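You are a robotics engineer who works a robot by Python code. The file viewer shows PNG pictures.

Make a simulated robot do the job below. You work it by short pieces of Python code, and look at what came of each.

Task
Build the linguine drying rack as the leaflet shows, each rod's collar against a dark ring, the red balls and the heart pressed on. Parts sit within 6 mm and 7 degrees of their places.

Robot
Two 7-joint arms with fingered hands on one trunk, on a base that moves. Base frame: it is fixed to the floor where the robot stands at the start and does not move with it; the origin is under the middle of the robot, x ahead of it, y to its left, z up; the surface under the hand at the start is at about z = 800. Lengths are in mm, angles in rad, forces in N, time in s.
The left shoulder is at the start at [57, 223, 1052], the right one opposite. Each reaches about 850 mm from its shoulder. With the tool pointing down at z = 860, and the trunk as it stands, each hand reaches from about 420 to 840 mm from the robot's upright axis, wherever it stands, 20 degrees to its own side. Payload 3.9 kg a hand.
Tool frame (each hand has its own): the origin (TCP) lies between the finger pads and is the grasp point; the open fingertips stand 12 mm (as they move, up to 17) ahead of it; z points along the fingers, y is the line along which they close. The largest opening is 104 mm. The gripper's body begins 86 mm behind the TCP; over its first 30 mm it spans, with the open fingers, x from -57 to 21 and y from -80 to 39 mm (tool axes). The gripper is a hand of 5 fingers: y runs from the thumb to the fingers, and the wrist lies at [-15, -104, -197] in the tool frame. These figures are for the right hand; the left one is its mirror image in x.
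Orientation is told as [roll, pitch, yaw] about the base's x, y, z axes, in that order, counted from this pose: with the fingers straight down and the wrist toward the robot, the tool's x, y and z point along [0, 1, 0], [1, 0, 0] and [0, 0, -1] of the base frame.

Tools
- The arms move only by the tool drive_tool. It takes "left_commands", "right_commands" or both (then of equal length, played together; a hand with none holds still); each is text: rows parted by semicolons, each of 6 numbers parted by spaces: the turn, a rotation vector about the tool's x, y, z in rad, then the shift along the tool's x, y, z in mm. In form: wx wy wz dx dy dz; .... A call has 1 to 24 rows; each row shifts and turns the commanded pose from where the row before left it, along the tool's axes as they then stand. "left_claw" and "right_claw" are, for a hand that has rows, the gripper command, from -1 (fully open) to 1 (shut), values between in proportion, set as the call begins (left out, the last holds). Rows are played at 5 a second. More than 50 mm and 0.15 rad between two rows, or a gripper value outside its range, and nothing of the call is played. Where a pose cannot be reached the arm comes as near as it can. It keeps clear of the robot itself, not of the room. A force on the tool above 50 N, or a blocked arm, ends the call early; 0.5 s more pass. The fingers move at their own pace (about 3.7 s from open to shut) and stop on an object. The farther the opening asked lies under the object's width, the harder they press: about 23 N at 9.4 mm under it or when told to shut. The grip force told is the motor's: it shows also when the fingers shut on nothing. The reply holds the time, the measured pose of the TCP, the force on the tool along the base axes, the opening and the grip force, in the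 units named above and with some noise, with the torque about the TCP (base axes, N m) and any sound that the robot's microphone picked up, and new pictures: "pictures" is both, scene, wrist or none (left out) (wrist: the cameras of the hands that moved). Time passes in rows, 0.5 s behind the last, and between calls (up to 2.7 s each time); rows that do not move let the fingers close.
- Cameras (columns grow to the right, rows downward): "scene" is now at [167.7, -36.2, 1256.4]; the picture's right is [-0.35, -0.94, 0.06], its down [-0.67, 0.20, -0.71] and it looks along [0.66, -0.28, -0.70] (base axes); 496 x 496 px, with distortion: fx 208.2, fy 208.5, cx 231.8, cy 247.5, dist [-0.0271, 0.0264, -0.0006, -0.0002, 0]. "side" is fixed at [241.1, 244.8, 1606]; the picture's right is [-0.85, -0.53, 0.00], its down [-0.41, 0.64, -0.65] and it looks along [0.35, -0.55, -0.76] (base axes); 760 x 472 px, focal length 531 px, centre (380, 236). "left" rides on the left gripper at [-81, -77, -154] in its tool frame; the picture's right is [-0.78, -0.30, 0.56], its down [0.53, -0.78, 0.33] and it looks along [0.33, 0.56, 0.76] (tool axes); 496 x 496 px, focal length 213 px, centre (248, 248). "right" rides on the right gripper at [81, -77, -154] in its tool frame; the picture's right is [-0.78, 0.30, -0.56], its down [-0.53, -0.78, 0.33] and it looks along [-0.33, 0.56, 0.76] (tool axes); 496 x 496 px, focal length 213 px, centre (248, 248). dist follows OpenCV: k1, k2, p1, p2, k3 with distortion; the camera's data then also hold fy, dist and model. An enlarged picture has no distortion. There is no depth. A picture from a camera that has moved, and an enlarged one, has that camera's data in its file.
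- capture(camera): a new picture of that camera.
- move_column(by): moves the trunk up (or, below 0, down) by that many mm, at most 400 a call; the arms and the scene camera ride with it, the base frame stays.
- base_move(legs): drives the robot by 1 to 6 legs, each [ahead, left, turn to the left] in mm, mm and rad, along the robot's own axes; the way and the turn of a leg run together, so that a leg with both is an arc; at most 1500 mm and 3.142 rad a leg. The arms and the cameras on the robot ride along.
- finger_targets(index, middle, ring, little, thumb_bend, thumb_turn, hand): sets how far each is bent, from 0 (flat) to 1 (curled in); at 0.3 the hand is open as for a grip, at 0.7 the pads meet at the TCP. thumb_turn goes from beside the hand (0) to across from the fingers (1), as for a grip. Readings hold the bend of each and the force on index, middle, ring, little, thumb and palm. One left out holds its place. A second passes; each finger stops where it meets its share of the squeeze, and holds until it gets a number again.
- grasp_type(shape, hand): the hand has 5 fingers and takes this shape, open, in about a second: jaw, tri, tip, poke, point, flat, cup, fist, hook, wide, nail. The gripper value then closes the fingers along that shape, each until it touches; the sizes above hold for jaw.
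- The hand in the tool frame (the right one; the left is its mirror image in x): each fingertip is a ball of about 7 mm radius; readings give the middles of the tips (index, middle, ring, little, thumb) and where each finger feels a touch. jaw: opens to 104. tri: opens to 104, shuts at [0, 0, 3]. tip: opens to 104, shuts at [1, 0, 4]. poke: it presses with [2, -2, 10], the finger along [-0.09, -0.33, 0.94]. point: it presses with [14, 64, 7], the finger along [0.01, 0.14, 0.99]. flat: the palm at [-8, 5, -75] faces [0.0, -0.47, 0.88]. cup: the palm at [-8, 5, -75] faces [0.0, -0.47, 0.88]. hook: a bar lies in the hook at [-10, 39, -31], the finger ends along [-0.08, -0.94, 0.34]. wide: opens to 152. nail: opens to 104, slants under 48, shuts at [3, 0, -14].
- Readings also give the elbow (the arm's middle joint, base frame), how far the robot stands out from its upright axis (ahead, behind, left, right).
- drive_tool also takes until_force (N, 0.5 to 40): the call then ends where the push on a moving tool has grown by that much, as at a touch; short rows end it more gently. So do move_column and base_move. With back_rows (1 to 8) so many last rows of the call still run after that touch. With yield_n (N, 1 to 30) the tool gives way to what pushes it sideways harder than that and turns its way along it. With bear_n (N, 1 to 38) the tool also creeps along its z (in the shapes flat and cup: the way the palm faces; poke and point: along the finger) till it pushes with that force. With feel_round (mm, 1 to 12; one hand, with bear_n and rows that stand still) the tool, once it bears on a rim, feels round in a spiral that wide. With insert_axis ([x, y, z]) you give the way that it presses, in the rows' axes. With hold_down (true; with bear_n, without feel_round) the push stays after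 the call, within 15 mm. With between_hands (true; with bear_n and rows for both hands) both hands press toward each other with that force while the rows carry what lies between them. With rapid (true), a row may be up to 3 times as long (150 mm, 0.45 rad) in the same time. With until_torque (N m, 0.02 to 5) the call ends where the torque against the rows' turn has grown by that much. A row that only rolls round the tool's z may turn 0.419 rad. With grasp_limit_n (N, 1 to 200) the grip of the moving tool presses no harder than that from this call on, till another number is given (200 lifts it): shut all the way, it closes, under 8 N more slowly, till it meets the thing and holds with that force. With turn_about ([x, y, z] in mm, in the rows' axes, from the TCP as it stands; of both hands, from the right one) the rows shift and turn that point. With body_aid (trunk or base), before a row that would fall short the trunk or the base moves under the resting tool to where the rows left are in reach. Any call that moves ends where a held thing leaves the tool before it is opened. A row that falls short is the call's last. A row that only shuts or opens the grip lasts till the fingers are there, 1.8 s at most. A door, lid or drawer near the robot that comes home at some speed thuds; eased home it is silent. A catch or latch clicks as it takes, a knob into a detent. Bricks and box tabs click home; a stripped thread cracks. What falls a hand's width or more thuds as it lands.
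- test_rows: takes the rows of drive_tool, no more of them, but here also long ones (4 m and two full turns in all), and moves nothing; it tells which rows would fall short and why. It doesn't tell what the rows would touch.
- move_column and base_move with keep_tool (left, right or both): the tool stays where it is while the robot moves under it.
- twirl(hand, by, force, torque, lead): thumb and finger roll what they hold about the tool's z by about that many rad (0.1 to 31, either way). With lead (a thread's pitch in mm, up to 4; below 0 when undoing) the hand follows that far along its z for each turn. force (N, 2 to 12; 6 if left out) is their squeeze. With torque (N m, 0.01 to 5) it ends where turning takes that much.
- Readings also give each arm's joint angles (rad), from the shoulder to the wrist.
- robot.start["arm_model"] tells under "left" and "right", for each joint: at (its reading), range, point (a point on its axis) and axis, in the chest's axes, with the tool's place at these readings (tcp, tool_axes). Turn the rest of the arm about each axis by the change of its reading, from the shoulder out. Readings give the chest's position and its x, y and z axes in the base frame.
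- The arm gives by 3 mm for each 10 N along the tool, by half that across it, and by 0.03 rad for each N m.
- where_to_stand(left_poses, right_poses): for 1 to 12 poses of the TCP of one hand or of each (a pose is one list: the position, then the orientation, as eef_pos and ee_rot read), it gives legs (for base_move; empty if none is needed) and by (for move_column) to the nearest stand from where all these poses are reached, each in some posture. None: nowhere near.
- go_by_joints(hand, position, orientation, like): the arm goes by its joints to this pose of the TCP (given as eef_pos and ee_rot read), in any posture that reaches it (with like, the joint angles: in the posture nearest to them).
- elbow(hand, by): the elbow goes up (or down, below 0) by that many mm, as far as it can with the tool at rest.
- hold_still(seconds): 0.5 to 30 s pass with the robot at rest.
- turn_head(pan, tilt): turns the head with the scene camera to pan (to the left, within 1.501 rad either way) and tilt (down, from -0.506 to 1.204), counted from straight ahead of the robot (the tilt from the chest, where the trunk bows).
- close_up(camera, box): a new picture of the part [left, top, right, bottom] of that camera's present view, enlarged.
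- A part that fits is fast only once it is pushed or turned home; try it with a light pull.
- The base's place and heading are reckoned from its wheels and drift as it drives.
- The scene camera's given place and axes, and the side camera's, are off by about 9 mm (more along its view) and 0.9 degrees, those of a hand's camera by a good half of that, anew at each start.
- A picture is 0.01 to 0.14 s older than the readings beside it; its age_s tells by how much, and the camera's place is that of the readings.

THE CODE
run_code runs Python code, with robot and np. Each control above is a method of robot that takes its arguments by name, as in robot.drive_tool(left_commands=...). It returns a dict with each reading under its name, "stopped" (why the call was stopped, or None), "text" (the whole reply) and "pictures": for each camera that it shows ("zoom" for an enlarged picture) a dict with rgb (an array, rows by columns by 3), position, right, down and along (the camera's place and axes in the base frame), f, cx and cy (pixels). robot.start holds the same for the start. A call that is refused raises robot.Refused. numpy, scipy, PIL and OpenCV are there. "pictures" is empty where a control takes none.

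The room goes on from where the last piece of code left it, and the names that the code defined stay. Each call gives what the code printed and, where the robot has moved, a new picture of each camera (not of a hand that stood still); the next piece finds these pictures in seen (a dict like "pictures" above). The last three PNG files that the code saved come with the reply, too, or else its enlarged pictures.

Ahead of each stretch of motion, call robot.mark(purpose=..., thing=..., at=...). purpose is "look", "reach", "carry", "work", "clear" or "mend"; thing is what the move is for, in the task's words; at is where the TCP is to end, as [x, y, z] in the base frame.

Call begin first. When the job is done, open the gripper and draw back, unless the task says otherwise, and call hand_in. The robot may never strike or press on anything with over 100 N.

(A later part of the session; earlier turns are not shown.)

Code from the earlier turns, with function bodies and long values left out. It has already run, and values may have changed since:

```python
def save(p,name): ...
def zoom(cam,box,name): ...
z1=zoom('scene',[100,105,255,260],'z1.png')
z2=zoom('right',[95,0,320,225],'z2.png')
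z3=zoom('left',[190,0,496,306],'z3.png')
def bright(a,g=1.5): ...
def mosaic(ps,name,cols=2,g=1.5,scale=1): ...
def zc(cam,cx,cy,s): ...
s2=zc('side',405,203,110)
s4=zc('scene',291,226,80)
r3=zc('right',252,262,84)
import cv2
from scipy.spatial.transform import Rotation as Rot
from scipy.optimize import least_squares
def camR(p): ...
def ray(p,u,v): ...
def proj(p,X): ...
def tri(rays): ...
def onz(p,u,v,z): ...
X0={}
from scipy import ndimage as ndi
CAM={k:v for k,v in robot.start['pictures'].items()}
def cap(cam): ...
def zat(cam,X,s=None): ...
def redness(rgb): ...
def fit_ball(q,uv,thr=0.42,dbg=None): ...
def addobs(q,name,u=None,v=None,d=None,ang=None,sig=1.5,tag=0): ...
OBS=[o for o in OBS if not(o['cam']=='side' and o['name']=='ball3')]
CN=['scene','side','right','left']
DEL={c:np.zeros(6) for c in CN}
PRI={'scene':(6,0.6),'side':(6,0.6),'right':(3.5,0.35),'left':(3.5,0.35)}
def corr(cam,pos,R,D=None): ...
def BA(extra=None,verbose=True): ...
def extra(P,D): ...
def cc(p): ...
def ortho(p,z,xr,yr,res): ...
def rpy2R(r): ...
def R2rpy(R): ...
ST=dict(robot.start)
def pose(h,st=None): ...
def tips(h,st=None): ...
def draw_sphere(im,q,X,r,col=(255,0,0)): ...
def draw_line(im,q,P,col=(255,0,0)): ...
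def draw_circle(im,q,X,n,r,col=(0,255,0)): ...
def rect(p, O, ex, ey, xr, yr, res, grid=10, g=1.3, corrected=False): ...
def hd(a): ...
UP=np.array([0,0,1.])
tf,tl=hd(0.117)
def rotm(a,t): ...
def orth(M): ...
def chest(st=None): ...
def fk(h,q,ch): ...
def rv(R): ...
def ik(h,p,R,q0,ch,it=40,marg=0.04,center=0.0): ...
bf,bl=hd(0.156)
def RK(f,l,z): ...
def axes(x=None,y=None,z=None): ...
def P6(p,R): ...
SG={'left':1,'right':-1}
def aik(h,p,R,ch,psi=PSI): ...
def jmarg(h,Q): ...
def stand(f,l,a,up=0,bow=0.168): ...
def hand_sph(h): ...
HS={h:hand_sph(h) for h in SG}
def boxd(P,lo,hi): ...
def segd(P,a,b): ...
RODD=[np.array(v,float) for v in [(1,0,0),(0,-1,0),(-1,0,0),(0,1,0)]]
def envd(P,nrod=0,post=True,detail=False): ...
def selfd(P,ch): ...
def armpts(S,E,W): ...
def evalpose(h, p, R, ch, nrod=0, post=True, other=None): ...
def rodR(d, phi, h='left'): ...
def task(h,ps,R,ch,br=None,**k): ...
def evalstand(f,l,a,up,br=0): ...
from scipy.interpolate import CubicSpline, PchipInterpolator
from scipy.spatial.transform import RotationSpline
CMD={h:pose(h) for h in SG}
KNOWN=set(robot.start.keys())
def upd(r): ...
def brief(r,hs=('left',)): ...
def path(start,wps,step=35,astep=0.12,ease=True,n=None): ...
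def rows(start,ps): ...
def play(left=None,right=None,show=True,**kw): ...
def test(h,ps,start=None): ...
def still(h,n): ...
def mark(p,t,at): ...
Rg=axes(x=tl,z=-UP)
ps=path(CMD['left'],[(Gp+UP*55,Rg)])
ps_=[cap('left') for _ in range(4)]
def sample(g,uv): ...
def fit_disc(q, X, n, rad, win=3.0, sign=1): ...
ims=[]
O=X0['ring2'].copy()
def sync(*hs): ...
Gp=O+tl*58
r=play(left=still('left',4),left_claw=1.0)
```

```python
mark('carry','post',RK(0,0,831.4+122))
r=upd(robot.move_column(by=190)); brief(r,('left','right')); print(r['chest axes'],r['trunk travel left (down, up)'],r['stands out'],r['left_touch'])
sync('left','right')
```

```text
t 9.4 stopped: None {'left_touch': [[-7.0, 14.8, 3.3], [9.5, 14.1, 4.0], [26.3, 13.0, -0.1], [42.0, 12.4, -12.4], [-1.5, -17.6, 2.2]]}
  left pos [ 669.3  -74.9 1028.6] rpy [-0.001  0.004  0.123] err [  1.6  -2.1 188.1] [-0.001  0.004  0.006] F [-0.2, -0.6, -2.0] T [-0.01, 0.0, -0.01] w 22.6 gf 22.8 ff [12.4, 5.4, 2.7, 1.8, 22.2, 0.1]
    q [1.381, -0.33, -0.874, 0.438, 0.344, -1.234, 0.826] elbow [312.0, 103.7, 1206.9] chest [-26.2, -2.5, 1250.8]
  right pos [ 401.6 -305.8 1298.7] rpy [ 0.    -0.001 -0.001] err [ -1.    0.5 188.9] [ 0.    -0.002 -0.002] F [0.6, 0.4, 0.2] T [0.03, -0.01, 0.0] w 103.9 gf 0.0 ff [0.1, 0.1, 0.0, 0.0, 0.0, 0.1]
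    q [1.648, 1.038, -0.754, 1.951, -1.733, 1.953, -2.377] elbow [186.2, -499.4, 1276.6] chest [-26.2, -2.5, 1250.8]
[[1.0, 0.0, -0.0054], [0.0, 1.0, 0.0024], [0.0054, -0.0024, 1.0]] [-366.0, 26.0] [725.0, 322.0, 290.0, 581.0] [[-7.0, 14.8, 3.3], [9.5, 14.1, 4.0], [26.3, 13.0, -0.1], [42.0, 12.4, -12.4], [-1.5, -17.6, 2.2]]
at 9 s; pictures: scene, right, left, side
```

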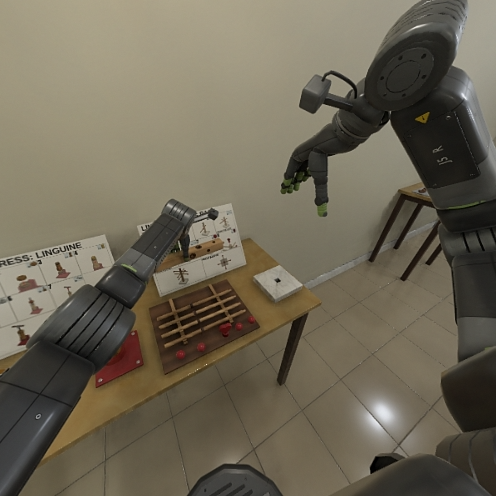

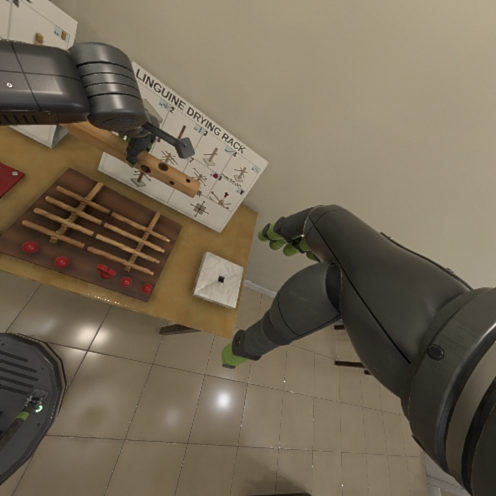

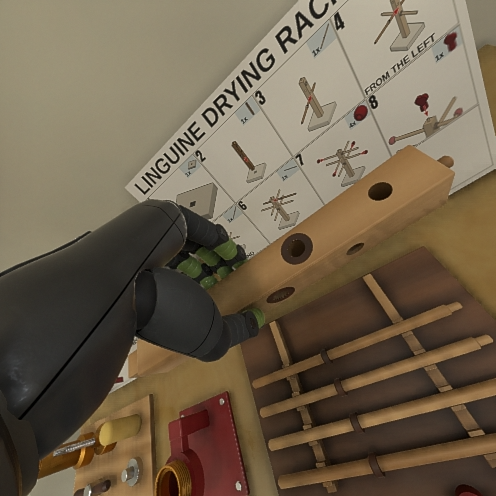

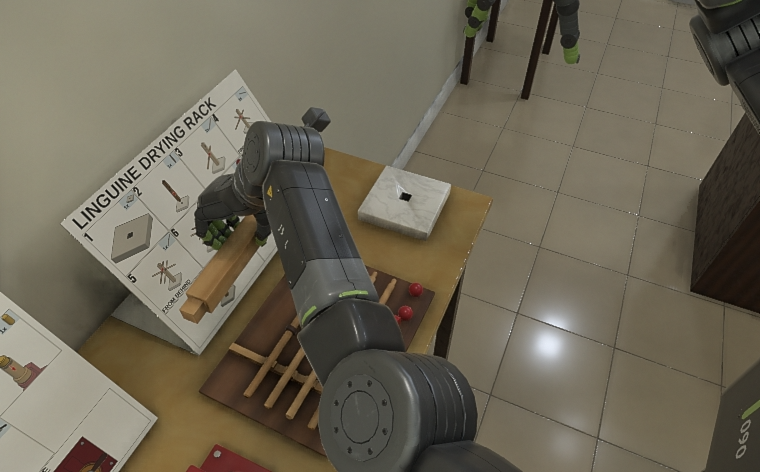

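```python
for c in CN: cap(c)
def rect0(q,X,ex,ey,hs,res):
    a=np.arange(-hs,hs+1)*res; G=X+a[None,:,None]*ex-a[:,None,None]*ey; uv=proj(cc(q),G)-0.5
    g=np.asarray(q['rgb']).astype(np.float32).mean(2); sc=np.linalg.norm(uv[hs,hs+1]-uv[hs,hs])
    g=ndi.gaussian_filter(g,max(0.5,sc*0.4))
    return cv2.GaussianBlur(cv2.remap(g,uv[...,0].astype(np.float32),uv[...,1].astype(np.float32),cv2.INTER_LINEAR),(0,0),1.5)
def peak(C):
    j,i=np.unravel_index(C[1:-1,1:-1].argmax(),C[1:-1,1:-1].shape);j+=1;i+=1
    f=lambda a,b,c:0.5*(a-c)/(a-2*b+c-1e-12)
    return i+f(*C[j,i-1:i+2]),j+f(*C[j-1:j+2,i]),C[j,i]
PATCH={}
def match(q,n,search=8):
    ex,ey,T,res=PATCH[n]; X=X0[n]; hs=T.shape[0]//2; k=int(search/res)
    i,j,c=peak(cv2.matchTemplate(rect0(q,X,ex,ey,hs+k,res),T,cv2.TM_CCOEFF_NORMED)); return X+(i-k)*res*ex-(j-k)*res*ey,c
def inview(cam,X,m=12):
    q=cc(CAM[cam]); uv=proj(q,X); W,H=(760,472) if cam=='side' else (496,496)
    return (X-q['position'])@q['along']>30 and m<uv[0]<W-m and m<uv[1]<H-m
def zat(cam,X,s=None,mm=None):
    p=cc(CAM[cam]); X=np.asarray(X,float); u,v=proj(p,X)
    if mm is not None:
        d=X-p['position']; s=np.clip(mm*p['f']*np.linalg.norm(d)/(d@p['along'])**2,24,460)
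    if s is None: s=80
    q=zc(cam,u,v,s); q['cam']=cam; return q
lx=X0['lf_tr']-X0['lf_tl']; lx/=np.linalg.norm(lx); ly=X0['lf_tr']-X0['lf_br']; ly-=lx*(ly@lx); ly/=np.linalg.norm(ly)
for n,(a,b) in {'pA':(-105,275),'pB':(-375,275),'pC':(-100,45),'pD':(-310,50),'pE':(-45,150),'pF':(-240,270),'pG':(-365,105),'pH':(-160,110)}.items():
    X0[n]=X0['lf_br']+a*lx+b*ly; PATCH[n]=(lx,ly,rect0(z1,X0[n],lx,ly,55,0.4),0.4)
X0['pHole']=np.mean([X0[k] for k in ['bh_nl','bh_nr','bh_fr','bh_fl']],0)
a=np.abs(np.arange(-75,76)*0.2); T=np.clip((np.maximum(a[:,None],a[None])-11.15)/0.2+0.5,0,1).astype(np.float32)
PATCH['pHole']=(-bl,bf,cv2.GaussianBlur(T,(0,0),1.5),0.2)
a=np.abs(np.arange(-45,46)); ff_,fl_=hd(0.138)
for i in range(1,7): PATCH['floor%d'%i]=(-fl_,ff_,cv2.GaussianBlur((np.minimum(a[:,None],a[None])>1).astype(np.float32),(0,0),1.5),1.0)
OBS=[o for o in OBS if o['name']!='floor8']
def addpatch(q,n,tag,search=8,thr=0.8,store=None):
    Y,c=match(q,n,search)
    if c>(0.7 if n.startswith('floor') else thr): addobs(q,n,*proj(cc(q),Y),sig=0.6,tag=tag); return (Y-X0[n]).round(1)
for q in (z1,z2,z3,s2,s4,r3):
    print(q['cam'],{n:addpatch(q,n,4) for n in PATCH if n[0]=='p'})
for cam in CN:
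    out={}
    for n in PATCH:
        if inview(cam,X0[n]) and not(cam=='side' and n[0]=='f'): out[n]=addpatch(zat(cam,X0[n],mm=170 if n[0]=='f' else 90),n,5)
    for b in ['ball1','ball2','ball3','ball4']:
        if cam in('scene','right'):
            q=zat(cam,X0[b],50); ax,ang,c,w,sd=fit_ball(q,proj(cc(q),X0[b]))
            if sd<0.9: addobs(q,b,d=ax,ang=None,sig=0.8,tag=5); out[b]=round(sd,2)
    print(cam,out)
s=BA(extra)
for k in ['ball1','ball2','ball3','ball4','pHole','ring2','lf_br']: print(k,X0[k])
sd=cc(CAM['side']); print('cab',[onz(sd,*u,0) for u in [(692,290),(697,193),(759,312)]],'leg',onz(sd,436,380,0))
q=zc('right',75,385,170);q['cam']='right'; q2=zc('scene',228,440,130);q2['cam']='scene'
p0=dict(robot.start['pictures']['scene'],cam='scene')
mosaic([rect(x,[0,0,z],[0,-1,0],[1,0,0],(-350,600),(-250,550),2,grid=100,g=1.8) for z in (100,220) for x in (q,q2,p0)],'a.png',cols=3,g=1)
```

```text
scene {'pA': array([ 0., -0.,  0.]), 'pB': array([-0.,  0., -0.]), 'pC': array([-0.,  0., -0.]), 'pD': array([-0.,  0., -0.]), 'pE': array([-0., -0., -0.]), 'pF': array([-0., -0., -0.]), 'pG': array([-0.,  0., -0.]), 'pH': array([0., 0., 0.]), 'pHole': None}
right {'pA': array([ 0.5, -1. ,  0.5]), 'pB': None, 'pC': array([-0.3,  1. , -0.2]), 'pD': array([ 0.4, -0.9,  0.4]), 'pE': array([-0. ,  0.5,  0.1]), 'pF': array([ 0.8, -2.4,  0.6]), 'pG': array([ 0.7, -2. ,  0.6]), 'pH': array([0.1, 0.1, 0.2]), 'pHole': None}
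left {'pA': None, 'pB': array([0.6, 0.8, 1.3]), 'pC': None, 'pD': array([0.6, 0.8, 1.4]), 'pE': None, 'pF': None, 'pG': array([1.2, 0.7, 2.4]), 'pH': array([0.1, 0.5, 0.3]), 'pHole': None}
side {'pA': None, 'pB': None, 'pC': None, 'pD': None, 'pE': None, 'pF': None, 'pG': None, 'pH': None, 'pHole': array([-0.4,  0.2,  0. ])}
scene {'pA': None, 'pB': None, 'pC': None, 'pD': None, 'pE': None, 'pF': None, 'pG': None, 'pH': None, 'pHole': array([-0.6,  0. ,  0. ])}
right {'pA': None, 'pB': None, 'pC': None, 'pD': None, 'pE': None, 'pF': None, 'pG': None, 'pH': None, 'pHole': array([-0.2, -0.2,  0. ])}
scene {'pA': None, 'pB': None, 'pC': array([-0.4, -1. , -1. ]), 'pD': array([ 0.1, -1. , -0.1]), 'pE': array([-0.2, -1.2, -0.7]), 'pF': None, 'pG': None, 'pH': None, 'pHole': array([-1.5, -1.1,  0. ]), 'floor1': array([-0.6, -0.6,  0. ]), 'floor2': array([-0.9, -0.6,  0. ]), 'floor4': None, 'floor5': array([-1.1, -0.8,  0. ]), 'floor6': array([-0.7, -0.8,  0. ]), 'ball1': np.float64(0.27), 'ball2': np.float64(0.29), 'ball3': np.float64(0.37), 'ball4': np.float64(0.38)}
side {'pA': array([0.9, 1.9, 2.3]), 'pB': array([2.2, 5. , 5.7]), 'pC': None, 'pD': None, 'pE': None, 'pF': array([1.6, 3.3, 3.9]), 'pG': None, 'pH': None, 'pHole': array([-0.4,  0.2,  0. ])}
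right {'pA': array([ 1.7, -0.1,  3.1]), 'pB': array([ 3.5, -3. ,  5.5]), 'pC': array([0.2, 2.5, 1.2]), 'pD': array([1.5, 0.2, 2.9]), 'pE': array([0.5, 1.9, 1.6]), 'pF': array([ 2.6, -1.5,  4.2]), 'pG': None, 'pH': None, 'pHole': array([2.1, 1. , 0. ]), 'floor1': array([3.6, 3.3, 0. ]), 'floor2': array([3.6, 3.4, 0. ]), 'floor3': array([3.5, 3.2, 0. ]), 'floor4': array([3.8, 4.3, 0. ]), 'floor5': array([3.7, 4.2, 0. ]), 'floor6': array([3.6, 2.9, 0. ]), 'ball1': np.float64(0.23), 'ball2': np.float64(0.36), 'ball3': np.float64(0.27), 'ball4': np.float64(0.35)}
left {'pB': array([ 1.6, -6.6,  0.8]), 'pC': None, 'pD': None, 'pE': array([-0.7, -0.3, -1.4]), 'pF': array([ 0.6, -2.2,  0.4]), 'pG': None, 'pH': None, 'floor6': None}
   right floor1 [-1.3 -1.5] [-2.  -2.3]
   right floor2 [-0.9 -1.9] [-1.4 -3.1]
   right floor3 [-1.2 -2.7] [-2.  -4.2]
   right floor4 [-1.  -3.6] [-1.7 -6.1]
   right floor6 [-1.  -2.2] [-1.4 -3.2]
   right pE [-0.4  2.1] [-0.2  1. ]
cost 74.43069180825871 rb 12.605615051811489
scene [ -0.848   9.119   2.414 -11.475   2.283   6.999]
side [-1.32   2.308  8.188  2.434  2.961 -5.96 ]
right [-3.371  1.358  1.488 -0.172 -7.931 -0.792]
left [11.542  2.78  20.169  2.583 -0.43  -9.106]
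ball1 [444.662   2.483 809.807]
ball2 [444.924 -64.484 809.763]
ball3 [ 469.627 -205.302  809.791]
ball4 [ 478.833 -258.385  809.818]
pHole [ 609.115 -442.302  820.046]
ring2 [ 674.163 -132.551  842.547]
lf_br [ 787.835 -377.191  789.555]
cab [array([ -133.981, -1317.125,     0.   ]), array([  -46.026, -1858.597,     0.   ]), array([ -355.369, -1346.17 ,     0.   ])] leg [ 490.019 -501.951    0.   ]
at 9 s; pictures: a.png
```

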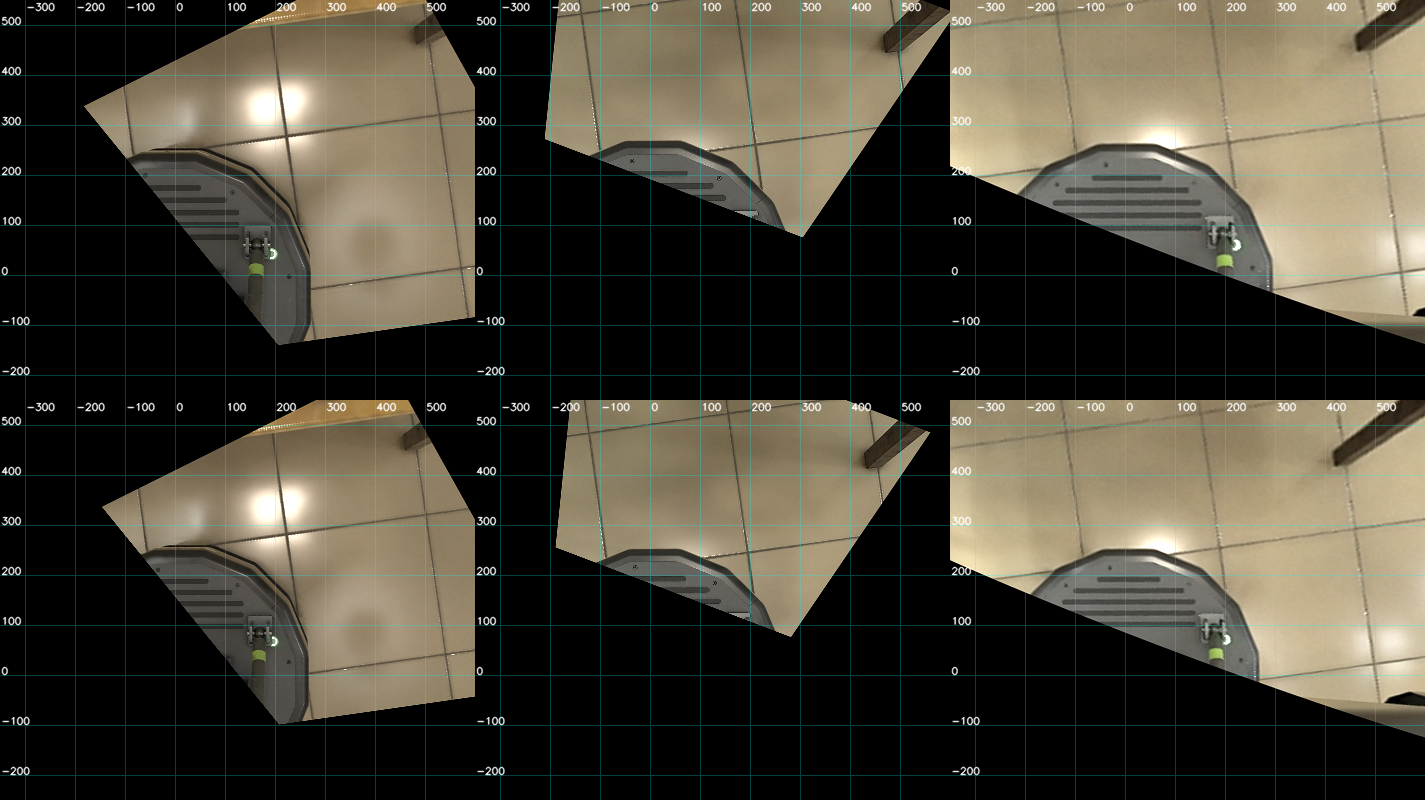

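```python
TIPOBS=[]
S0=robot.start
for cam,h,i,du,dv,f in [('right','right',0,16,20,1761),('right','right',1,17,23,1761),('right','right',2,9,11,1761),('left','left',1,-36,0,1761),('left','left',0,-33,-8,1761),
    ('scene','right',0,-6,-31,1710),('scene','right',1,-1,-33,1710),('scene','right',2,-3,-31,1710),('scene','right',4,-7,-39,1710),('scene','left',4,22,-19,1700),('side','right',4,1,28,4175),('side','right',0,-1,27,4175)]:
    p=S0['pictures'][cam]; X=tips(h,S0)[i]; R=camR(p); c=(X-p['position'])@R
    TIPOBS.append((cam,np.array(p['position']),R,X,c[:2]/c[2]+np.array([du,dv])/f))
from scipy.sparse import lil_matrix
def BA(extra=None,verbose=True):
    cnt={}
    for o in OBS: cnt[o['name']]=cnt.get(o['name'],0)+1
    ob=[o for o in OBS if cnt[o['name']]>1]
    names=sorted({o['name'] for o in ob}); key=lambda o:(o['cam'],)+tuple(o['pos'].round(1)); views=sorted({key(o) for o in ob})
    pi=np.array([names.index(o['name']) for o in ob]); vi=np.array([views.index(key(o)) for o in ob]); ci=np.array([CN.index(o['cam']) for o in ob])
    POS=np.array([o['pos'] for o in ob]); RR=np.array([o['R'] for o in ob]); UV=np.array([o['d'][:2]/o['d'][2] for o in ob]); SIG=np.hypot([o['sig'] for o in ob],0.0003)
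    ANG=np.array([np.nan if o['ang'] is None else o['ang'] for o in ob]); ha=~np.isnan(ANG)
    VS=np.array([{'side':[1e-2]*6,'scene':[.4]*3+[.8]*3}.get(v[0],[.5]*3+[1.5]*3) for v in views]); nP=3*len(names)
    def res(x,show=False):
        D=x[:24].reshape(4,6); P=x[25:25+nP].reshape(-1,3); V=x[25+nP:].reshape(-1,6); d=D[ci]+V[vi]
        c=np.einsum('ni,nij->nj',P[pi]-POS,RR)-d[:,:3]; c=Rot.from_rotvec(-d[:,3:]/1000).apply(c)
        e=(c[:,:2]/c[:,2:]-UV)/SIG[:,None]; r=[e.ravel(),(np.sin(ANG[ha])*np.linalg.norm(c[ha],axis=1)-x[24])/0.2,(V/VS).ravel()]
        for i,cn in enumerate(CN): r+=[D[i,:3]/(PRI[cn][0]*np.array([1,1,2.])),D[i,3:]/1000/np.radians(PRI[cn][1])]
        DD=dict(zip(CN,D))
        for cam,pos,R,X,uv in TIPOBS:
            p_,R_=corr(cam,pos,R,DD); c_=(X-p_)@R_; r.append((c_[:2]-uv*c_[2])/0.7)
        if extra: r.append(extra(dict(zip(names,P)),DD))
        if show:
            for o,ee in zip(ob,e):
                if np.linalg.norm(ee)>3: print('  ',o['cam'],o['name'],o['tag'],ee.round(1))
            for v,vv in zip(views,V): print(v[0],np.array(v[1:]),vv.round(2))
        return np.concatenate(r)
    x0=np.r_[np.concatenate([DEL[c] for c in CN]),12.6,np.concatenate([X0[n] for n in names]),np.zeros(6*len(views))]
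    s=least_squares(res,x0,loss='soft_l1',f_scale=2); x=s.x
    DEL.update(dict(zip(CN,x[:24].reshape(4,6)))); X0.update(dict(zip(names,x[25:25+nP].reshape(-1,3))))
    if verbose:
        res(x,True); print('cost',s.cost,'rb',x[24])
        for c in CN: print(c,DEL[c])
    return s
s=BA(extra)
for k in ['ball1','ball2','ball3','ball4','pHole','ring2','hole4','lf_br']: print(k,X0[k])
def stand(f,l,a,up=190,bow=0.005):
    Rz=rotm([0,0,1],a); return np.array([f,l,1250.])+Rz@np.array([-27.,0,0]),Rz@rotm([0,1,0],bow)
res=[]
for f in (-400,-425,-450,-475):
  for l in (-20,20,60,100):
    for a in (-0.8,-0.65,-0.5,-0.35):
        o=evalstand(f,l,a,190); res.append((min(v[0] for k,v in o.items() if k!='rod1'),(f,l,a),round(np.hypot(f+130,l+50)),o))
res.sort(key=lambda r:-r[0])
for r in res[:16]: print(r)
```

```text
left [ 531.8    8.4 1197.5] [-0.06  0.12 -0.07 -0.12  0.19  0.3 ]
left [ 598.6 -163.3 1054.2] [ 0.12  0.19  0.12 -0.46  0.08 -0.19]
left [ 602.  -164.6 1183.7] [-0.16 -0.42 -0.01  0.93 -0.48 -0.58]
right [ 322.9 -224.4 1261.4] [ 0.08 -0.13  0.35  0.68 -0.46  0.78]
right [ 325.2 -224.3 1450.4] [ 0.01  0.55 -0.38 -1.2   0.36 -0.58]
scene [  86.9  -38.  1471.5] [-0.24 -0.26  0.13  0.1  -0.25  0.09]
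scene [ 167.7  -36.2 1256.4] [ 0.2   0.2  -0.06 -0.06  0.24  0.01]
side [ 241.1  244.8 1606. ] [-0.  0.  0. -0. -0.  0.]
cost 22.964637772607702 rb 12.602706713953049
scene [-2.31   3.881 -4.96  -8.495  0.303  8.539]
side [ 1.143 -1.956 -0.937  2.782 -1.571 -3.324]
right [-1.173 -0.577 -7.123  5.733 -6.163  1.889]
left [ 2.831  0.342 13.878  2.691  0.937 -9.302]
ball1 [445.016   5.474 819.589]
ball2 [445.353 -61.39  819.6  ]
ball3 [ 470.116 -202.106  819.606]
ball4 [ 479.35  -255.109  819.617]
pHole [ 609.839 -439.101  829.816]
ring2 [ 674.164 -129.44   853.585]
hole4 [ 681.175 -188.915  853.489]
lf_br [ 788.277 -373.698  800.616]
(1.2, (-475, 20, -0.5), 352, {'rod1': (0.1, 0), 'rod2': (1.7, -60), 'rod3': (1.3, 45), 'rod4': (1.8, -60), 'pickN': (1.7, 0), 'pickF': (2.1, 0), 'post': (1.4, 0), 'hold': (1.2, 0), 'tail': (1.4, 0)})
(1.2, (-475, 60, -0.5), 362, {'rod1': (0.1, -15), 'rod2': (1.7, -60), 'rod3': (1.3, 45), 'rod4': (1.8, -60), 'pickN': (1.3, 0), 'pickF': (2.1, 0), 'post': (1.4, 0), 'hold': (1.2, 0), 'tail': (1.8, 0)})
(1.1, (-475, 20, -0.65), 352, {'rod1': (0.5, 0), 'rod2': (1.5, -60), 'rod3': (1.3, 45), 'rod4': (1.6, -60), 'pickN': (1.6, 0), 'pickF': (2.1, 0), 'post': (1.4, 0), 'hold': (1.2, 0), 'tail': (1.1, 0)})
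(1.1, (-475, 60, -0.65), 362, {'rod1': (0.5, -15), 'rod2': (1.7, -60), 'rod3': (1.3, 45), 'rod4': (1.8, -60), 'pickN': (1.2, 0), 'pickF': (2.1, 0), 'post': (1.4, 0), 'hold': (1.1, 0), 'tail': (1.7, 0)})
(1.0, (-450, 60, -0.5), 338, {'rod1': (0.5, -15), 'rod2': (1.7, -60), 'rod3': (1.3, 45), 'rod4': (1.8, -60), 'pickN': (1.0, 0), 'pickF': (2.1, 0), 'post': (1.4, 0), 'hold': (1.2, 0), 'tail': (1.3, 0)})
(1.0, (-475, 100, -0.5), 376, {'rod1': (0.1, 15), 'rod2': (1.7, -60), 'rod3': (1.3, 45), 'rod4': (1.2, -60), 'pickN': (1.0, 0), 'pickF': (2.1, 0), 'post': (1.4, 0), 'hold': (1.2, 0), 'tail': (2.3, 0)})
(0.9, (-450, 20, -0.35), 328, {'rod1': (-0.0, 30), 'rod2': (1.7, -60), 'rod3': (1.3, 45), 'rod4': (1.6, -45), 'pickN': (1.6, 0), 'pickF': (2.1, 0), 'post': (1.4, 0), 'hold': (1.2, 0), 'tail': (0.9, 0)})
(0.9, (-450, 60, -0.65), 338, {'rod1': (0.8, 0), 'rod2': (1.7, -60), 'rod3': (1.3, -45), 'rod4': (1.8, -60), 'pickN': (0.9, 0), 'pickF': (2.1, 0), 'post': (1.4, 0), 'hold': (1.2, 0), 'tail': (1.2, 0)})
(0.9, (-450, 60, -0.35), 338, {'rod1': (0.0, 15), 'rod2': (1.7, -60), 'rod3': (1.3, 45), 'rod4': (0.9, -60), 'pickN': (1.2, 0), 'pickF': (2.1, 0), 'post': (1.4, 0), 'hold': (1.2, 0), 'tail': (1.3, 0)})
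(0.9, (-475, -20, -0.5), 346, {'rod1': (0.1, 0), 'rod2': (1.7, -60), 'rod3': (1.3, 45), 'rod4': (1.7, -60), 'pickN': (2.1, 0), 'pickF': (2.1, 0), 'post': (1.4, 0), 'hold': (1.2, 0), 'tail': (0.9, 0)})
(0.8, (-450, 20, -0.5), 328, {'rod1': (0.5, -15), 'rod2': (1.7, -60), 'rod3': (1.3, 45), 'rod4': (1.8, -60), 'pickN': (1.4, 0), 'pickF': (2.1, 0), 'post': (1.4, 0), 'hold': (1.2, 0), 'tail': (0.8, 0)})
(0.8, (-450, 60, -0.8), 338, {'rod1': (0.8, 0), 'rod2': (1.1, -45), 'rod3': (1.6, -60), 'rod4': (1.6, -45), 'pickN': (1.0, 0), 'pickF': (2.1, 0), 'post': (1.4, 0), 'hold': (0.8, 0), 'tail': (1.1, 0)})
(0.7, (-425, 60, -0.8), 315, {'rod1': (0.8, 0), 'rod2': (1.0, -60), 'rod3': (1.7, -60), 'rod4': (1.6, -45), 'pickN': (0.8, 0), 'pickF': (1.9, 0), 'post': (1.4, 0), 'hold': (1.2, 0), 'tail': (0.7, 0)})
(0.7, (-425, 60, -0.65), 315, {'rod1': (0.8, 0), 'rod2': (1.7, -60), 'rod3': (1.6, -45), 'rod4': (1.7, -60), 'pickN': (0.7, 0), 'pickF': (1.9, 0), 'post': (1.4, 0), 'hold': (1.2, 0), 'tail': (0.7, 0)})
(0.7, (-425, 60, -0.5), 315, {'rod1': (0.8, 0), 'rod2': (1.7, -60), 'rod3': (1.3, 45), 'rod4': (1.8, -60), 'pickN': (0.7, 0), 'pickF': (2.1, 0), 'post': (1.4, 0), 'hold': (1.2, 0), 'tail': (0.7, 0)})
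(0.7, (-425, 60, -0.35), 315, {'rod1': (0.4, -15), 'rod2': (1.7, -60), 'rod3': (1.3, 45), 'rod4': (0.9, -45), 'pickN': (0.9, 0), 'pickF': (2.1, 0), 'post': (1.4, 0), 'hold': (1.2, 0), 'tail': (0.7, 0)})
at 9 s; pictures: none, as the robot has not moved
```

```python
Cb=X0['pHole'].copy(); O=X0['ring2'].copy(); RODZ=[Cb[2]+z for z in (150,180,210,240)]
def arc_to(xy,a):
    x,y,h=ST['robot x, y, heading']; th=a-h; d=rotm([0,0,1],-h-th/2)@np.r_[np.array(xy)-[x,y],0]/np.sinc(th/2/np.pi); return [float(d[0]),float(d[1]),float(th)]
leg=arc_to(RK(-452,58,0)[:2],0.156-0.62); print(leg,RK(-452,58,0))
r=upd(robot.base_move(legs=[leg])); brief(r,('left','right')); print(r['robot x, y, heading'])
def look(X):
    c,R=chest(); d=(np.asarray(X,float)-c-R@np.array([40,0,260.]))@R
    return upd(robot.turn_head(pan=float(np.clip(np.arctan2(d[1],d[0]),-1.5,1.5)),tilt=float(np.clip(np.arctan2(-d[2],np.hypot(d[0],d[1])),-0.5,1.2))))
r=look(RK(-20,60,950)); print(r['head pan, tilt']); sync('left','right')
```

```text
[255.86664286057774, -407.816049660894, -0.46199999999999997] [ 154.316 -452.032    0.   ]
t 13.0 stopped: None {'left_touch': [[-7.2, 14.2, 5.0], [11.0, 14.3, 3.8], [27.4, 13.0, -0.1], [41.8, 12.4, -12.6], [0.5, -17.7, 2.3]]}
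  left pos [ 730.8 -815.  1028.7] rpy [-0.002  0.004 -0.33 ] err [  61.5 -740.1    0.1] [-0.001  0.    -0.453] F [0.0, 0.1, -2.5] T [0.02, -0.03, -0.01] w 22.0 gf 23.2 ff [12.3, 5.0, 2.8, 2.3, 22.3, 0.0]
    q [1.379, -0.326, -0.876, 0.443, 0.344, -1.236, 0.826] elbow [489.0, -498.9, 1204.3] chest [138.3, -447.2, 1251.7]
  right pos [ 390.  -904.9 1299.1] rpy [ 0.001 -0.003 -0.453] err [ -11.6 -599.1    0.4] [ 0.001 -0.002 -0.452] F [-0.1, 0.9, 0.4] T [0.04, -0.01, 0.02] w 103.9 gf 0.1 ff [0.0, 0.0, 0.1, 0.0, 0.0, 0.0]
    q [1.648, 1.038, -0.754, 1.953, -1.733, 1.953, -2.375] elbow [111.5, -985.2, 1279.9] chest [138.3, -447.2, 1251.7]
[163.3, -453.8, -0.449]
[0.648, 0.932]
at 15 s; pictures: scene, right, left, side
```

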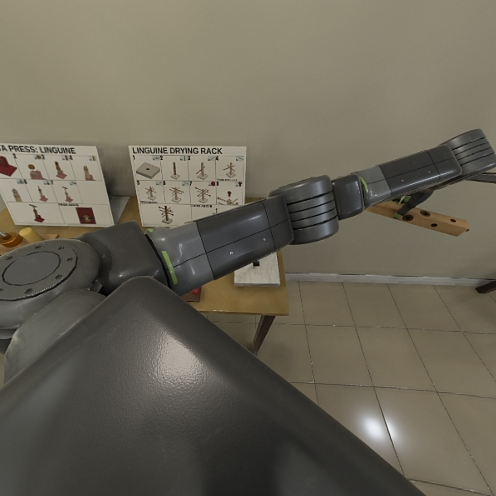

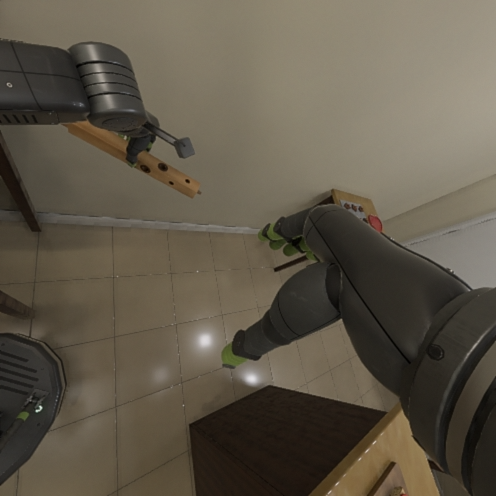

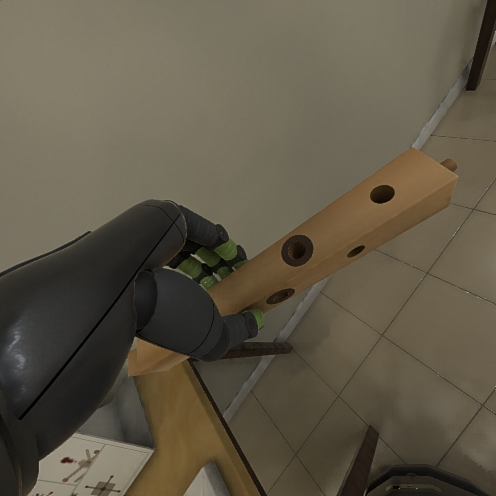

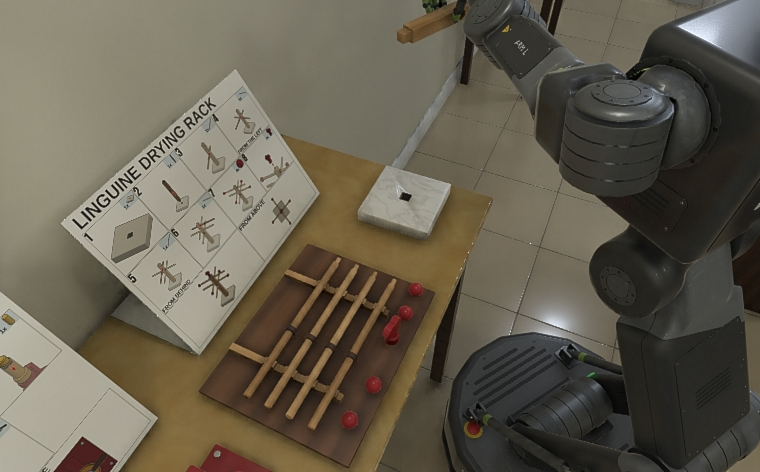

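```python
for c in CN: cap(c)
print(CAM['side']['position'],CAM['side']['along'])
WT=[np.eye(3),np.zeros(3)]   # start world -> present odometry frame
def cc(p):
    q=dict(p); pos,R=corr(p['cam'],np.array(p['position'],float),camR(p))
    if p['cam']=='side': pos=WT[0]@pos+WT[1]; R=WT[0]@R
    q['position']=pos; q['right'],q['down'],q['along']=R.T; return q
def shift_world(R,t):
    global Cb,O,bf,bl,tf,tl
    for k in X0: X0[k]=R@X0[k]+t
    for k in PATCH: PATCH[k]=(R@PATCH[k][0],R@PATCH[k][1])+PATCH[k][2:]
    Cb=R@Cb+t; O=R@O+t; bf=R@bf; bl=R@bl; tf=R@tf; tl=R@tl; WT[0]=R@WT[0]; WT[1]=R@WT[1]+t
def register(cams=('scene','right'),search=25,apply=True,names=None):
    M=[]
    for cam in cams:
        for n in (names or PATCH):
            if inview(cam,X0[n]):
                Y,c=match(zat(cam,X0[n],mm=(150 if n[0]=='f' else 70)+2*search),n,search)
                if c>(0.68 if n[0]=='f' else 0.8):
                    o=cc(CAM[cam])['position']; d=Y-o; M.append((cam,n,o,d/np.linalg.norm(d)))
    def T(x): R=rotm([0,0,1],x[2]/1000); return R,Cb-R@Cb+[x[0],x[1],0]
    def res(x):
        R,t=T(x); return np.concatenate([np.cross(R@X0[n]+t-o,d)/np.linalg.norm(X0[n]-o)*1000 for _,n,o,d in M])
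    s=least_squares(res,np.zeros(3),loss='soft_l1'); print('shift',s.x,[(c,n,round(float(e),1)) for (c,n,_,_),e in zip(M,np.linalg.norm(s.fun.reshape(-1,3),axis=1))])
    if apply: shift_world(*T(s.x))
register(); register(search=6)
# generic edge fitting
def seg(a,b,n):
    a=np.array(a,float);b=np.array(b,float); t=np.linspace(0.06,0.94,n)[:,None]; return a+t*(b-a),np.tile((b-a)/np.linalg.norm(b-a),(n,1))
def circ(c,nrm,r,n=32):
    nrm=np.array(nrm,float);a=np.cross(nrm,[0.13,0.21,0.9]);a/=np.linalg.norm(a);b=np.cross(nrm,a); t=np.linspace(0,2*np.pi,n,endpoint=False)[:,None]
    return np.array(c)+r*(np.cos(t)*a+np.sin(t)*b),-np.sin(t)*a+np.cos(t)*b
def box_sil(lo,hi,cam,dens=5,skip=()):
    out=[];B=np.array([lo,hi],float)
    for k in range(3):
        i,j=[m for m in range(3) if m!=k]
        for si in (0,1):
            for sj in (0,1):
                vi=(cam[i]-B[si,i])*(2*si-1)>0; vj=(cam[j]-B[sj,j])*(2*sj-1)>0
                if vi!=vj and (i,si) not in skip and (j,sj) not in skip:
                    a=np.zeros(3);a[i]=B[si,i];a[j]=B[sj,j];b=a.copy();a[k]=lo[k];b[k]=hi[k]; out.append(seg(a,b,max(8,int((hi[k]-lo[k])/dens))))
    return out
def post_model(cam,tenon=True,holes=(0,1,2,3)):
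    E=box_sil((-15.7,-15.7,0.3),(15.7,15.7,269.7),cam,skip=() if tenon else ((2,0),))
    if tenon: E+=box_sil((-10.7,-10.7,-21.8),(10.7,10.7,-6),cam,skip=((2,1),))
    for i in holes:
        for sg,r in ((-1,11.5),(1,6.3)):
            n=sg*RODD[i]; c=n*16+[0,0,150+30*i]
            if (cam-c)@n>0.15*np.linalg.norm(cam-c): E.append(circ(c,n,r))
    return np.concatenate([e[0] for e in E]),np.concatenate([e[1] for e in E])
def edgefit(qs,model,p,R,wins=(14,8,4,2.5),prior=(20,20,20,200,200,200),name=None,thr=2.0,cols=3,wts=None):
    G=[ndi.gaussian_filter(np.asarray(q['rgb']).astype(float),(1,1,0)) for q in qs]; Q=[cc(q) for q in qs]; x=np.zeros(6)
    T=lambda x:(p+R@x[:3],R@Rot.from_rotvec(x[3:]/1000).as_matrix())
    for w in wins:
        M=[]; p1,R1=T(x)
        for g,q in zip(G,Q):
            P,Tn=model((q['position']-p1)@R1); W=p1+P@R1.T; uv=proj(q,W); t=proj(q,W+0.1*Tn@R1.T)-uv; n=np.c_[-t[:,1],t[:,0]]; n/=np.linalg.norm(n,axis=1)[:,None]
            s=np.arange(-w,w+.01,0.25); U=uv[:,None]+n[:,None]*s[None,:,None]
            d=np.sqrt(sum(np.gradient(sample(g[...,c],U),0.25,axis=1)**2 for c in range(3))); d=ndi.gaussian_filter1d(d,2,axis=1); k=d.argmax(1)
            ok=(d.max(1)>thr)&(k>0)&(k<len(s)-1)&(uv[:,0]>3)&(uv[:,0]<g.shape[1]-3)&(uv[:,1]>3)&(uv[:,1]<g.shape[0]-3)&((W-q['position'])@q['along']>20)
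            M.append((P[ok],(uv+n*s[k][:,None])[ok],n[ok]))
        def res(x):
            p1,R1=T(x); return np.concatenate([((proj(q,p1+P@R1.T)-u)*n).sum(1)*(1 if wts is None else wts[i]) for i,(q,(P,u,n)) in enumerate(zip(Q,M))]+[x/np.array(prior)])
        s_=least_squares(res,x,loss='cauchy',f_scale=max(0.7,w/5)); x=s_.x
    p1,R1=T(x)
    if name:
        ims=[]
        for q0,q,(P,u,n) in zip(qs,Q,M):
            im=bright(q0['rgb'],1.3).copy()
            for a in proj(q,p1+model((q['position']-p1)@R1)[0]@R1.T):
                if np.abs(a).max()<3000: cv2.circle(im,(int(a[0]),int(a[1])),1,(0,255,0),-1)
            ims.append(im[:,132:628] if q0['cam']=='side' else im)
        mosaic(ims,name,cols=min(cols,len(ims)),g=1)
    print('fit',x.round(2),[(len(P),round(float(np.median(np.abs(((proj(q,p1+P@R1.T)-u)*n).sum(1)))),2) if len(P) else None) for q,(P,u,n) in zip(Q,M)])
    return p1,R1
def mul(a,b): return a[0]+a[1]@b[0],a[1]@b[1]
def inv(a): return -a[1].T@a[0],a[1].T
inh=(np.array([122,-5,2.]),axes(x=[0.04,1,0],z=[-1,0.04,0]))
Pw=mul(pose('left'),inh)
qs=[zat('left',Pw[0]+Pw[1]@[0,0,205],220),zat('right',Pw[0]+Pw[1]@[0,0,125],150),zat('scene',Pw[0]+Pw[1]@[0,0,125],120),zat('side',Pw[0],80)]
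Pw=edgefit(qs[:1],post_model,*Pw,wins=(20,14,8,4,2.5)); inh=mul(inv(pose('left')),Pw); print(inh)
Pw=edgefit(qs,post_model,*Pw,name='a.png',cols=2); inh=mul(inv(pose('left')),Pw); print(inh)
```

```text
[ 241.1  244.8 1606. ] [ 0.346 -0.549 -0.761]
shift [ 3.6   -6.062  3.6  ] [('scene', 'pA', 0.5), ('scene', 'pB', 0.5), ('scene', 'pD', 0.6), ('scene', 'pE', 0.7), ('scene', 'pF', 0.4), ('scene', 'pG', 0.6), ('scene', 'pH', 0.1), ('scene', 'floor2', 2.5), ('scene', 'floor5', 2.7), ('right', 'floor2', 1.3), ('right', 'floor4', 1.1), ('right', 'floor5', 1.2)]
shift [-0.014 -0.012 -0.04 ] [('scene', 'pA', 0.4), ('scene', 'pB', 0.5), ('scene', 'pD', 0.5), ('scene', 'pE', 0.7), ('scene', 'pF', 0.3), ('scene', 'pG', 0.5), ('scene', 'pH', 0.0), ('scene', 'floor2', 2.5), ('scene', 'floor5', 2.7), ('right', 'floor2', 1.3), ('right', 'floor4', 1.2), ('right', 'floor5', 1.1)]
fit [-1.09  0.88 -2.42 -0.63 -3.15  3.77] [(189, 0.25)]
(array([124.379,  -6.19 ,   1.118]), array([[ 0.037,  0.   , -0.999],
       [ 0.999, -0.004,  0.037],
       [-0.004, -1.   , -0.001]]))
fit [ 0.68  0.41  0.01  1.82 -3.4   0.23] [(188, 0.3), (190, 0.88), (46, 0.94), (116, 0.91)]
(array([124.396,  -5.513,   0.702]), array([[ 0.033, -0.001, -0.999],
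       [ 0.999, -0.004,  0.033],
       [-0.004, -1.   ,  0.001]]))
at 15 s; pictures: a.png
```

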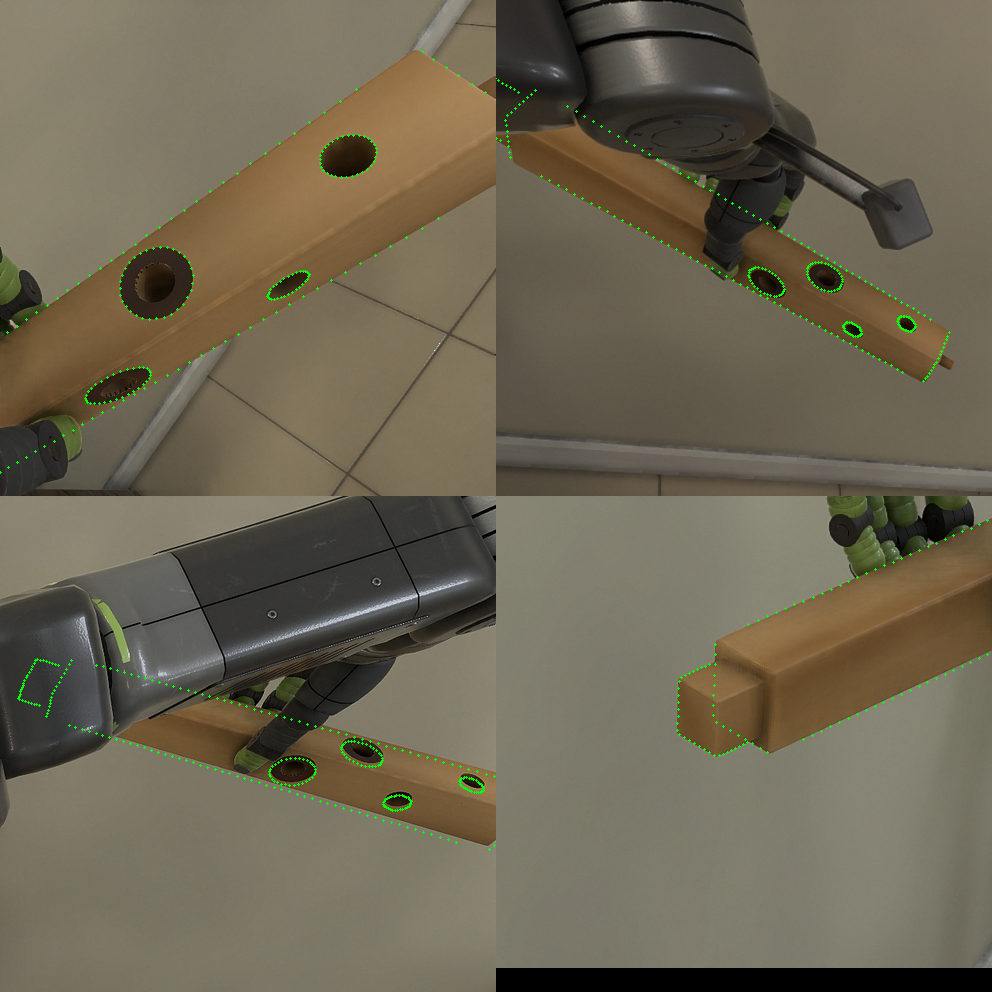

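```python
def RKR(): return np.stack([bf,bl,UP],1)
def toRK(P): return (np.asarray(P,float)-[Cb[0],Cb[1],0])@RKR()
def armsph(h,q=None,ch=None):
    x,R,P,A=fk(h,ST[h+'_joint angles'] if q is None else q,ch or chest()); AP,ar=armpts(P[1],P[3][None],P[5]); H=HS[h]
    return np.r_[np.c_[AP[0],ar],np.c_[x+H[:,:3]@R.T,H[:,3]]]
def sim(h,ps,nrod=0,post=True,held=None,other=None,q0=None,every=2,ch=None):
    q=np.array(ST[h+'_joint angles'] if q0 is None else q0); ch=ch or chest()
    if other is None: other=armsph('left' if h=='right' else 'right')
    for i,(p,R) in enumerate(ps):
        q,e=ik(h,p,R,q,ch,center=0.15); S=armsph(h,q,ch)
        if held is not None: S=np.r_[S,np.c_[p+held[:,:3]@R.T,held[:,3]]]
        D={k:v-S[:,3] for k,v in envd(toRK(S[:,:3]),nrod,post,True).items()}
        D['other']=(np.linalg.norm(S[:,None,:3]-other[:,:3],axis=-1)-other[:,3]).min(1)-S[:,3]; D['self']=selfd(S[:,:3],ch)-S[:,3]; D['self'][0]=99
        w=sorted([(int(v.min()),k,int(v.argmin())) for k,v in D.items()])[:3]
        if i%every==0 or i==len(ps)-1: print(i,toRK(p).round(0),q.round(2),'m%.2f'%jmarg(h,q),'FAIL' if e>0.01 else '',w)
    return q
POSTH=np.array([np.r_[inh[0]+inh[1]@[0,0,z],r] for z,r in [(-10,12),(20,20),(60,20),(180,20),(220,20),(265,20)]])
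def post_at(dz): return mul((Cb+UP*dz,RKR()),inv(inh))
pl=path(CMD['left'],[(post_at(75)[0]-bl*25,post_at(75)[1]),post_at(30)],step=32,astep=0.11)
ql=sim('left',pl,post=False,held=POSTH); test('left',pl)
Rh=axes(x=UP,z=bl)
pr=path(CMD['right'],[(RK(-120,-330,1060),Rh@Rot.from_rotvec(0.35*rv(Rh.T@CMD['right'][1])).as_matrix()),(RK(0,-85,930),Rh)],step=32,astep=0.11)
qr=sim('right',pr,post=False,other=armsph('left',ql)); test('right',pr); print(len(pl),len(pr))
```

```text
0 [  54. -369. 1029.] [ 1.28 -0.21 -0.89  0.73  0.34 -1.33  0.9 ] m0.19  [(94, 'self', 1), (211, 'other', 22), (246, 'base', 24)]
2 [  43. -316. 1029.] [ 1.06  0.06 -0.86  1.3   0.33 -1.42  1.09] m0.46  [(99, 'self', 0), (191, 'base', 24), (201, 'table', 24)]
4 [  34. -272. 1029.] [ 0.88  0.23 -0.79  1.63  0.32 -1.37  1.24] m0.63  [(99, 'self', 0), (148, 'base', 24), (163, 'table', 24)]
6 [  26. -231. 1029.] [ 0.7   0.36 -0.71  1.86  0.29 -1.25  1.37] m0.65  [(99, 'self', 0), (114, 'base', 24), (117, 'heart', 2)]
8 [  19. -193. 1029.] [ 0.49  0.46 -0.6   2.02  0.25 -1.06  1.49] m0.50  [(74, 'heart', 2), (88, 'base', 24), (99, 'self', 0)]
10 [  13. -155. 1029.] [ 0.26  0.52 -0.47  2.11  0.19 -0.84  1.61] m0.40  [(58, 'heart', 2), (68, 'base', 24), (85, 'tray', 2)]
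12 [   8. -114. 1029.] [ 0.02  0.53 -0.33  2.16  0.15 -0.58  1.7 ] m0.35  [(55, 'base', 24), (75, 'heart', 2), (86, 'table', 24)]
14 [   3.  -63. 1029.] [-0.22  0.5  -0.16  2.18  0.16 -0.29  1.78] m0.33  [(51, 'base', 24), (82, 'table', 24), (99, 'self', 0)]
16 [   1.  -10. 1012.] [-0.4   0.55 -0.06  2.15  0.21 -0.06  1.81] m0.36  [(33, 'base', 24), (64, 'table', 24), (93, 'heart', 5)]
18 [  1.   1. 984.] [-0.43  0.55 -0.06  2.07  0.22  0.05  1.79] m0.44  [(5, 'base', 24), (36, 'table', 24), (72, 'heart', 21)]
every row is in reach
0 [-285. -418. 1286.] [ 1.63  1.07 -0.79  1.95 -1.71  1.87 -2.37] m0.14  [(99, 'self', 0), (509, 'other', 0), (572, 'table', 0)]
2 [-250. -412. 1236.] [ 1.49  1.11 -0.84  1.91 -1.62  1.62 -2.37] m0.39  [(99, 'self', 0), (509, 'other', 0), (526, 'table', 10)]
4 [-216. -400. 1189.] [ 1.33  1.11 -0.87  1.85 -1.53  1.4  -2.42] m0.58  [(99, 'self', 0), (468, 'other', 6), (476, 'table', 10)]
6 [-183. -383. 1144.] [ 1.19  1.07 -0.88  1.77 -1.43  1.21 -2.51] m0.49  [(99, 'self', 0), (423, 'other', 6), (428, 'table', 10)]
8 [-151. -359. 1101.] [ 1.05  0.97 -0.88  1.66 -1.3   1.08 -2.65] m0.35  [(99, 'self', 0), (377, 'other', 6), (379, 'table', 10)]
10 [-119. -329. 1059.] [ 0.91  0.83 -0.85  1.51 -1.17  1.02 -2.82] m0.18  [(99, 'self', 0), (326, 'table', 8), (328, 'other', 6)]
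12 [ -89. -290. 1022.] [ 0.81  0.66 -0.81  1.38 -1.1   1.01 -2.95] m0.05  [(99, 'self', 0), (268, 'table', 8), (272, 'base', 8)]
14 [ -63. -244.  992.] [ 0.59  0.29 -0.35  1.27 -1.48  1.27 -2.96] m0.04  [(99, 'self', 0), (212, 'table', 8), (214, 'base', 8)]
16 [ -39. -193.  966.] [ 0.5   0.21 -0.41  1.19 -1.44  1.19 -2.96] m0.04 FAIL [(85, 'self', 1), (133, 'table', 9), (136, 'base', 8)]
18 [ -18. -140.  946.] [ 0.42  0.1  -0.41  1.12 -1.47  1.16 -2.96] m0.04 FAIL [(57, 'self', 1), (62, 'table', 9), (66, 'base', 8)]
20 [ -3. -94. 932.] [ 0.37  0.03 -0.43  1.07 -1.48  1.11 -2.96] m0.04 FAIL [(10, 'base', 8), (15, 'table', 13), (36, 'self', 1)]
21 [  0. -85. 930.] [ 0.36  0.02 -0.44  1.06 -1.48  1.1  -2.96] m0.04 FAIL [(0, 'base', 8), (4, 'table', 13), (33, 'self', 1)]
right hand would fall short: row 17, 18, 19, 20, 21, 22 (row 17: joint 7 at its end (1 is at the shoulder); short by 11.0 mm and 0.017 rad; another posture of the arm reaches the last pose; with body_aid the robot looks for a place from which the rows are in reach)
19 22
at 15 s; pictures: scene, side
```

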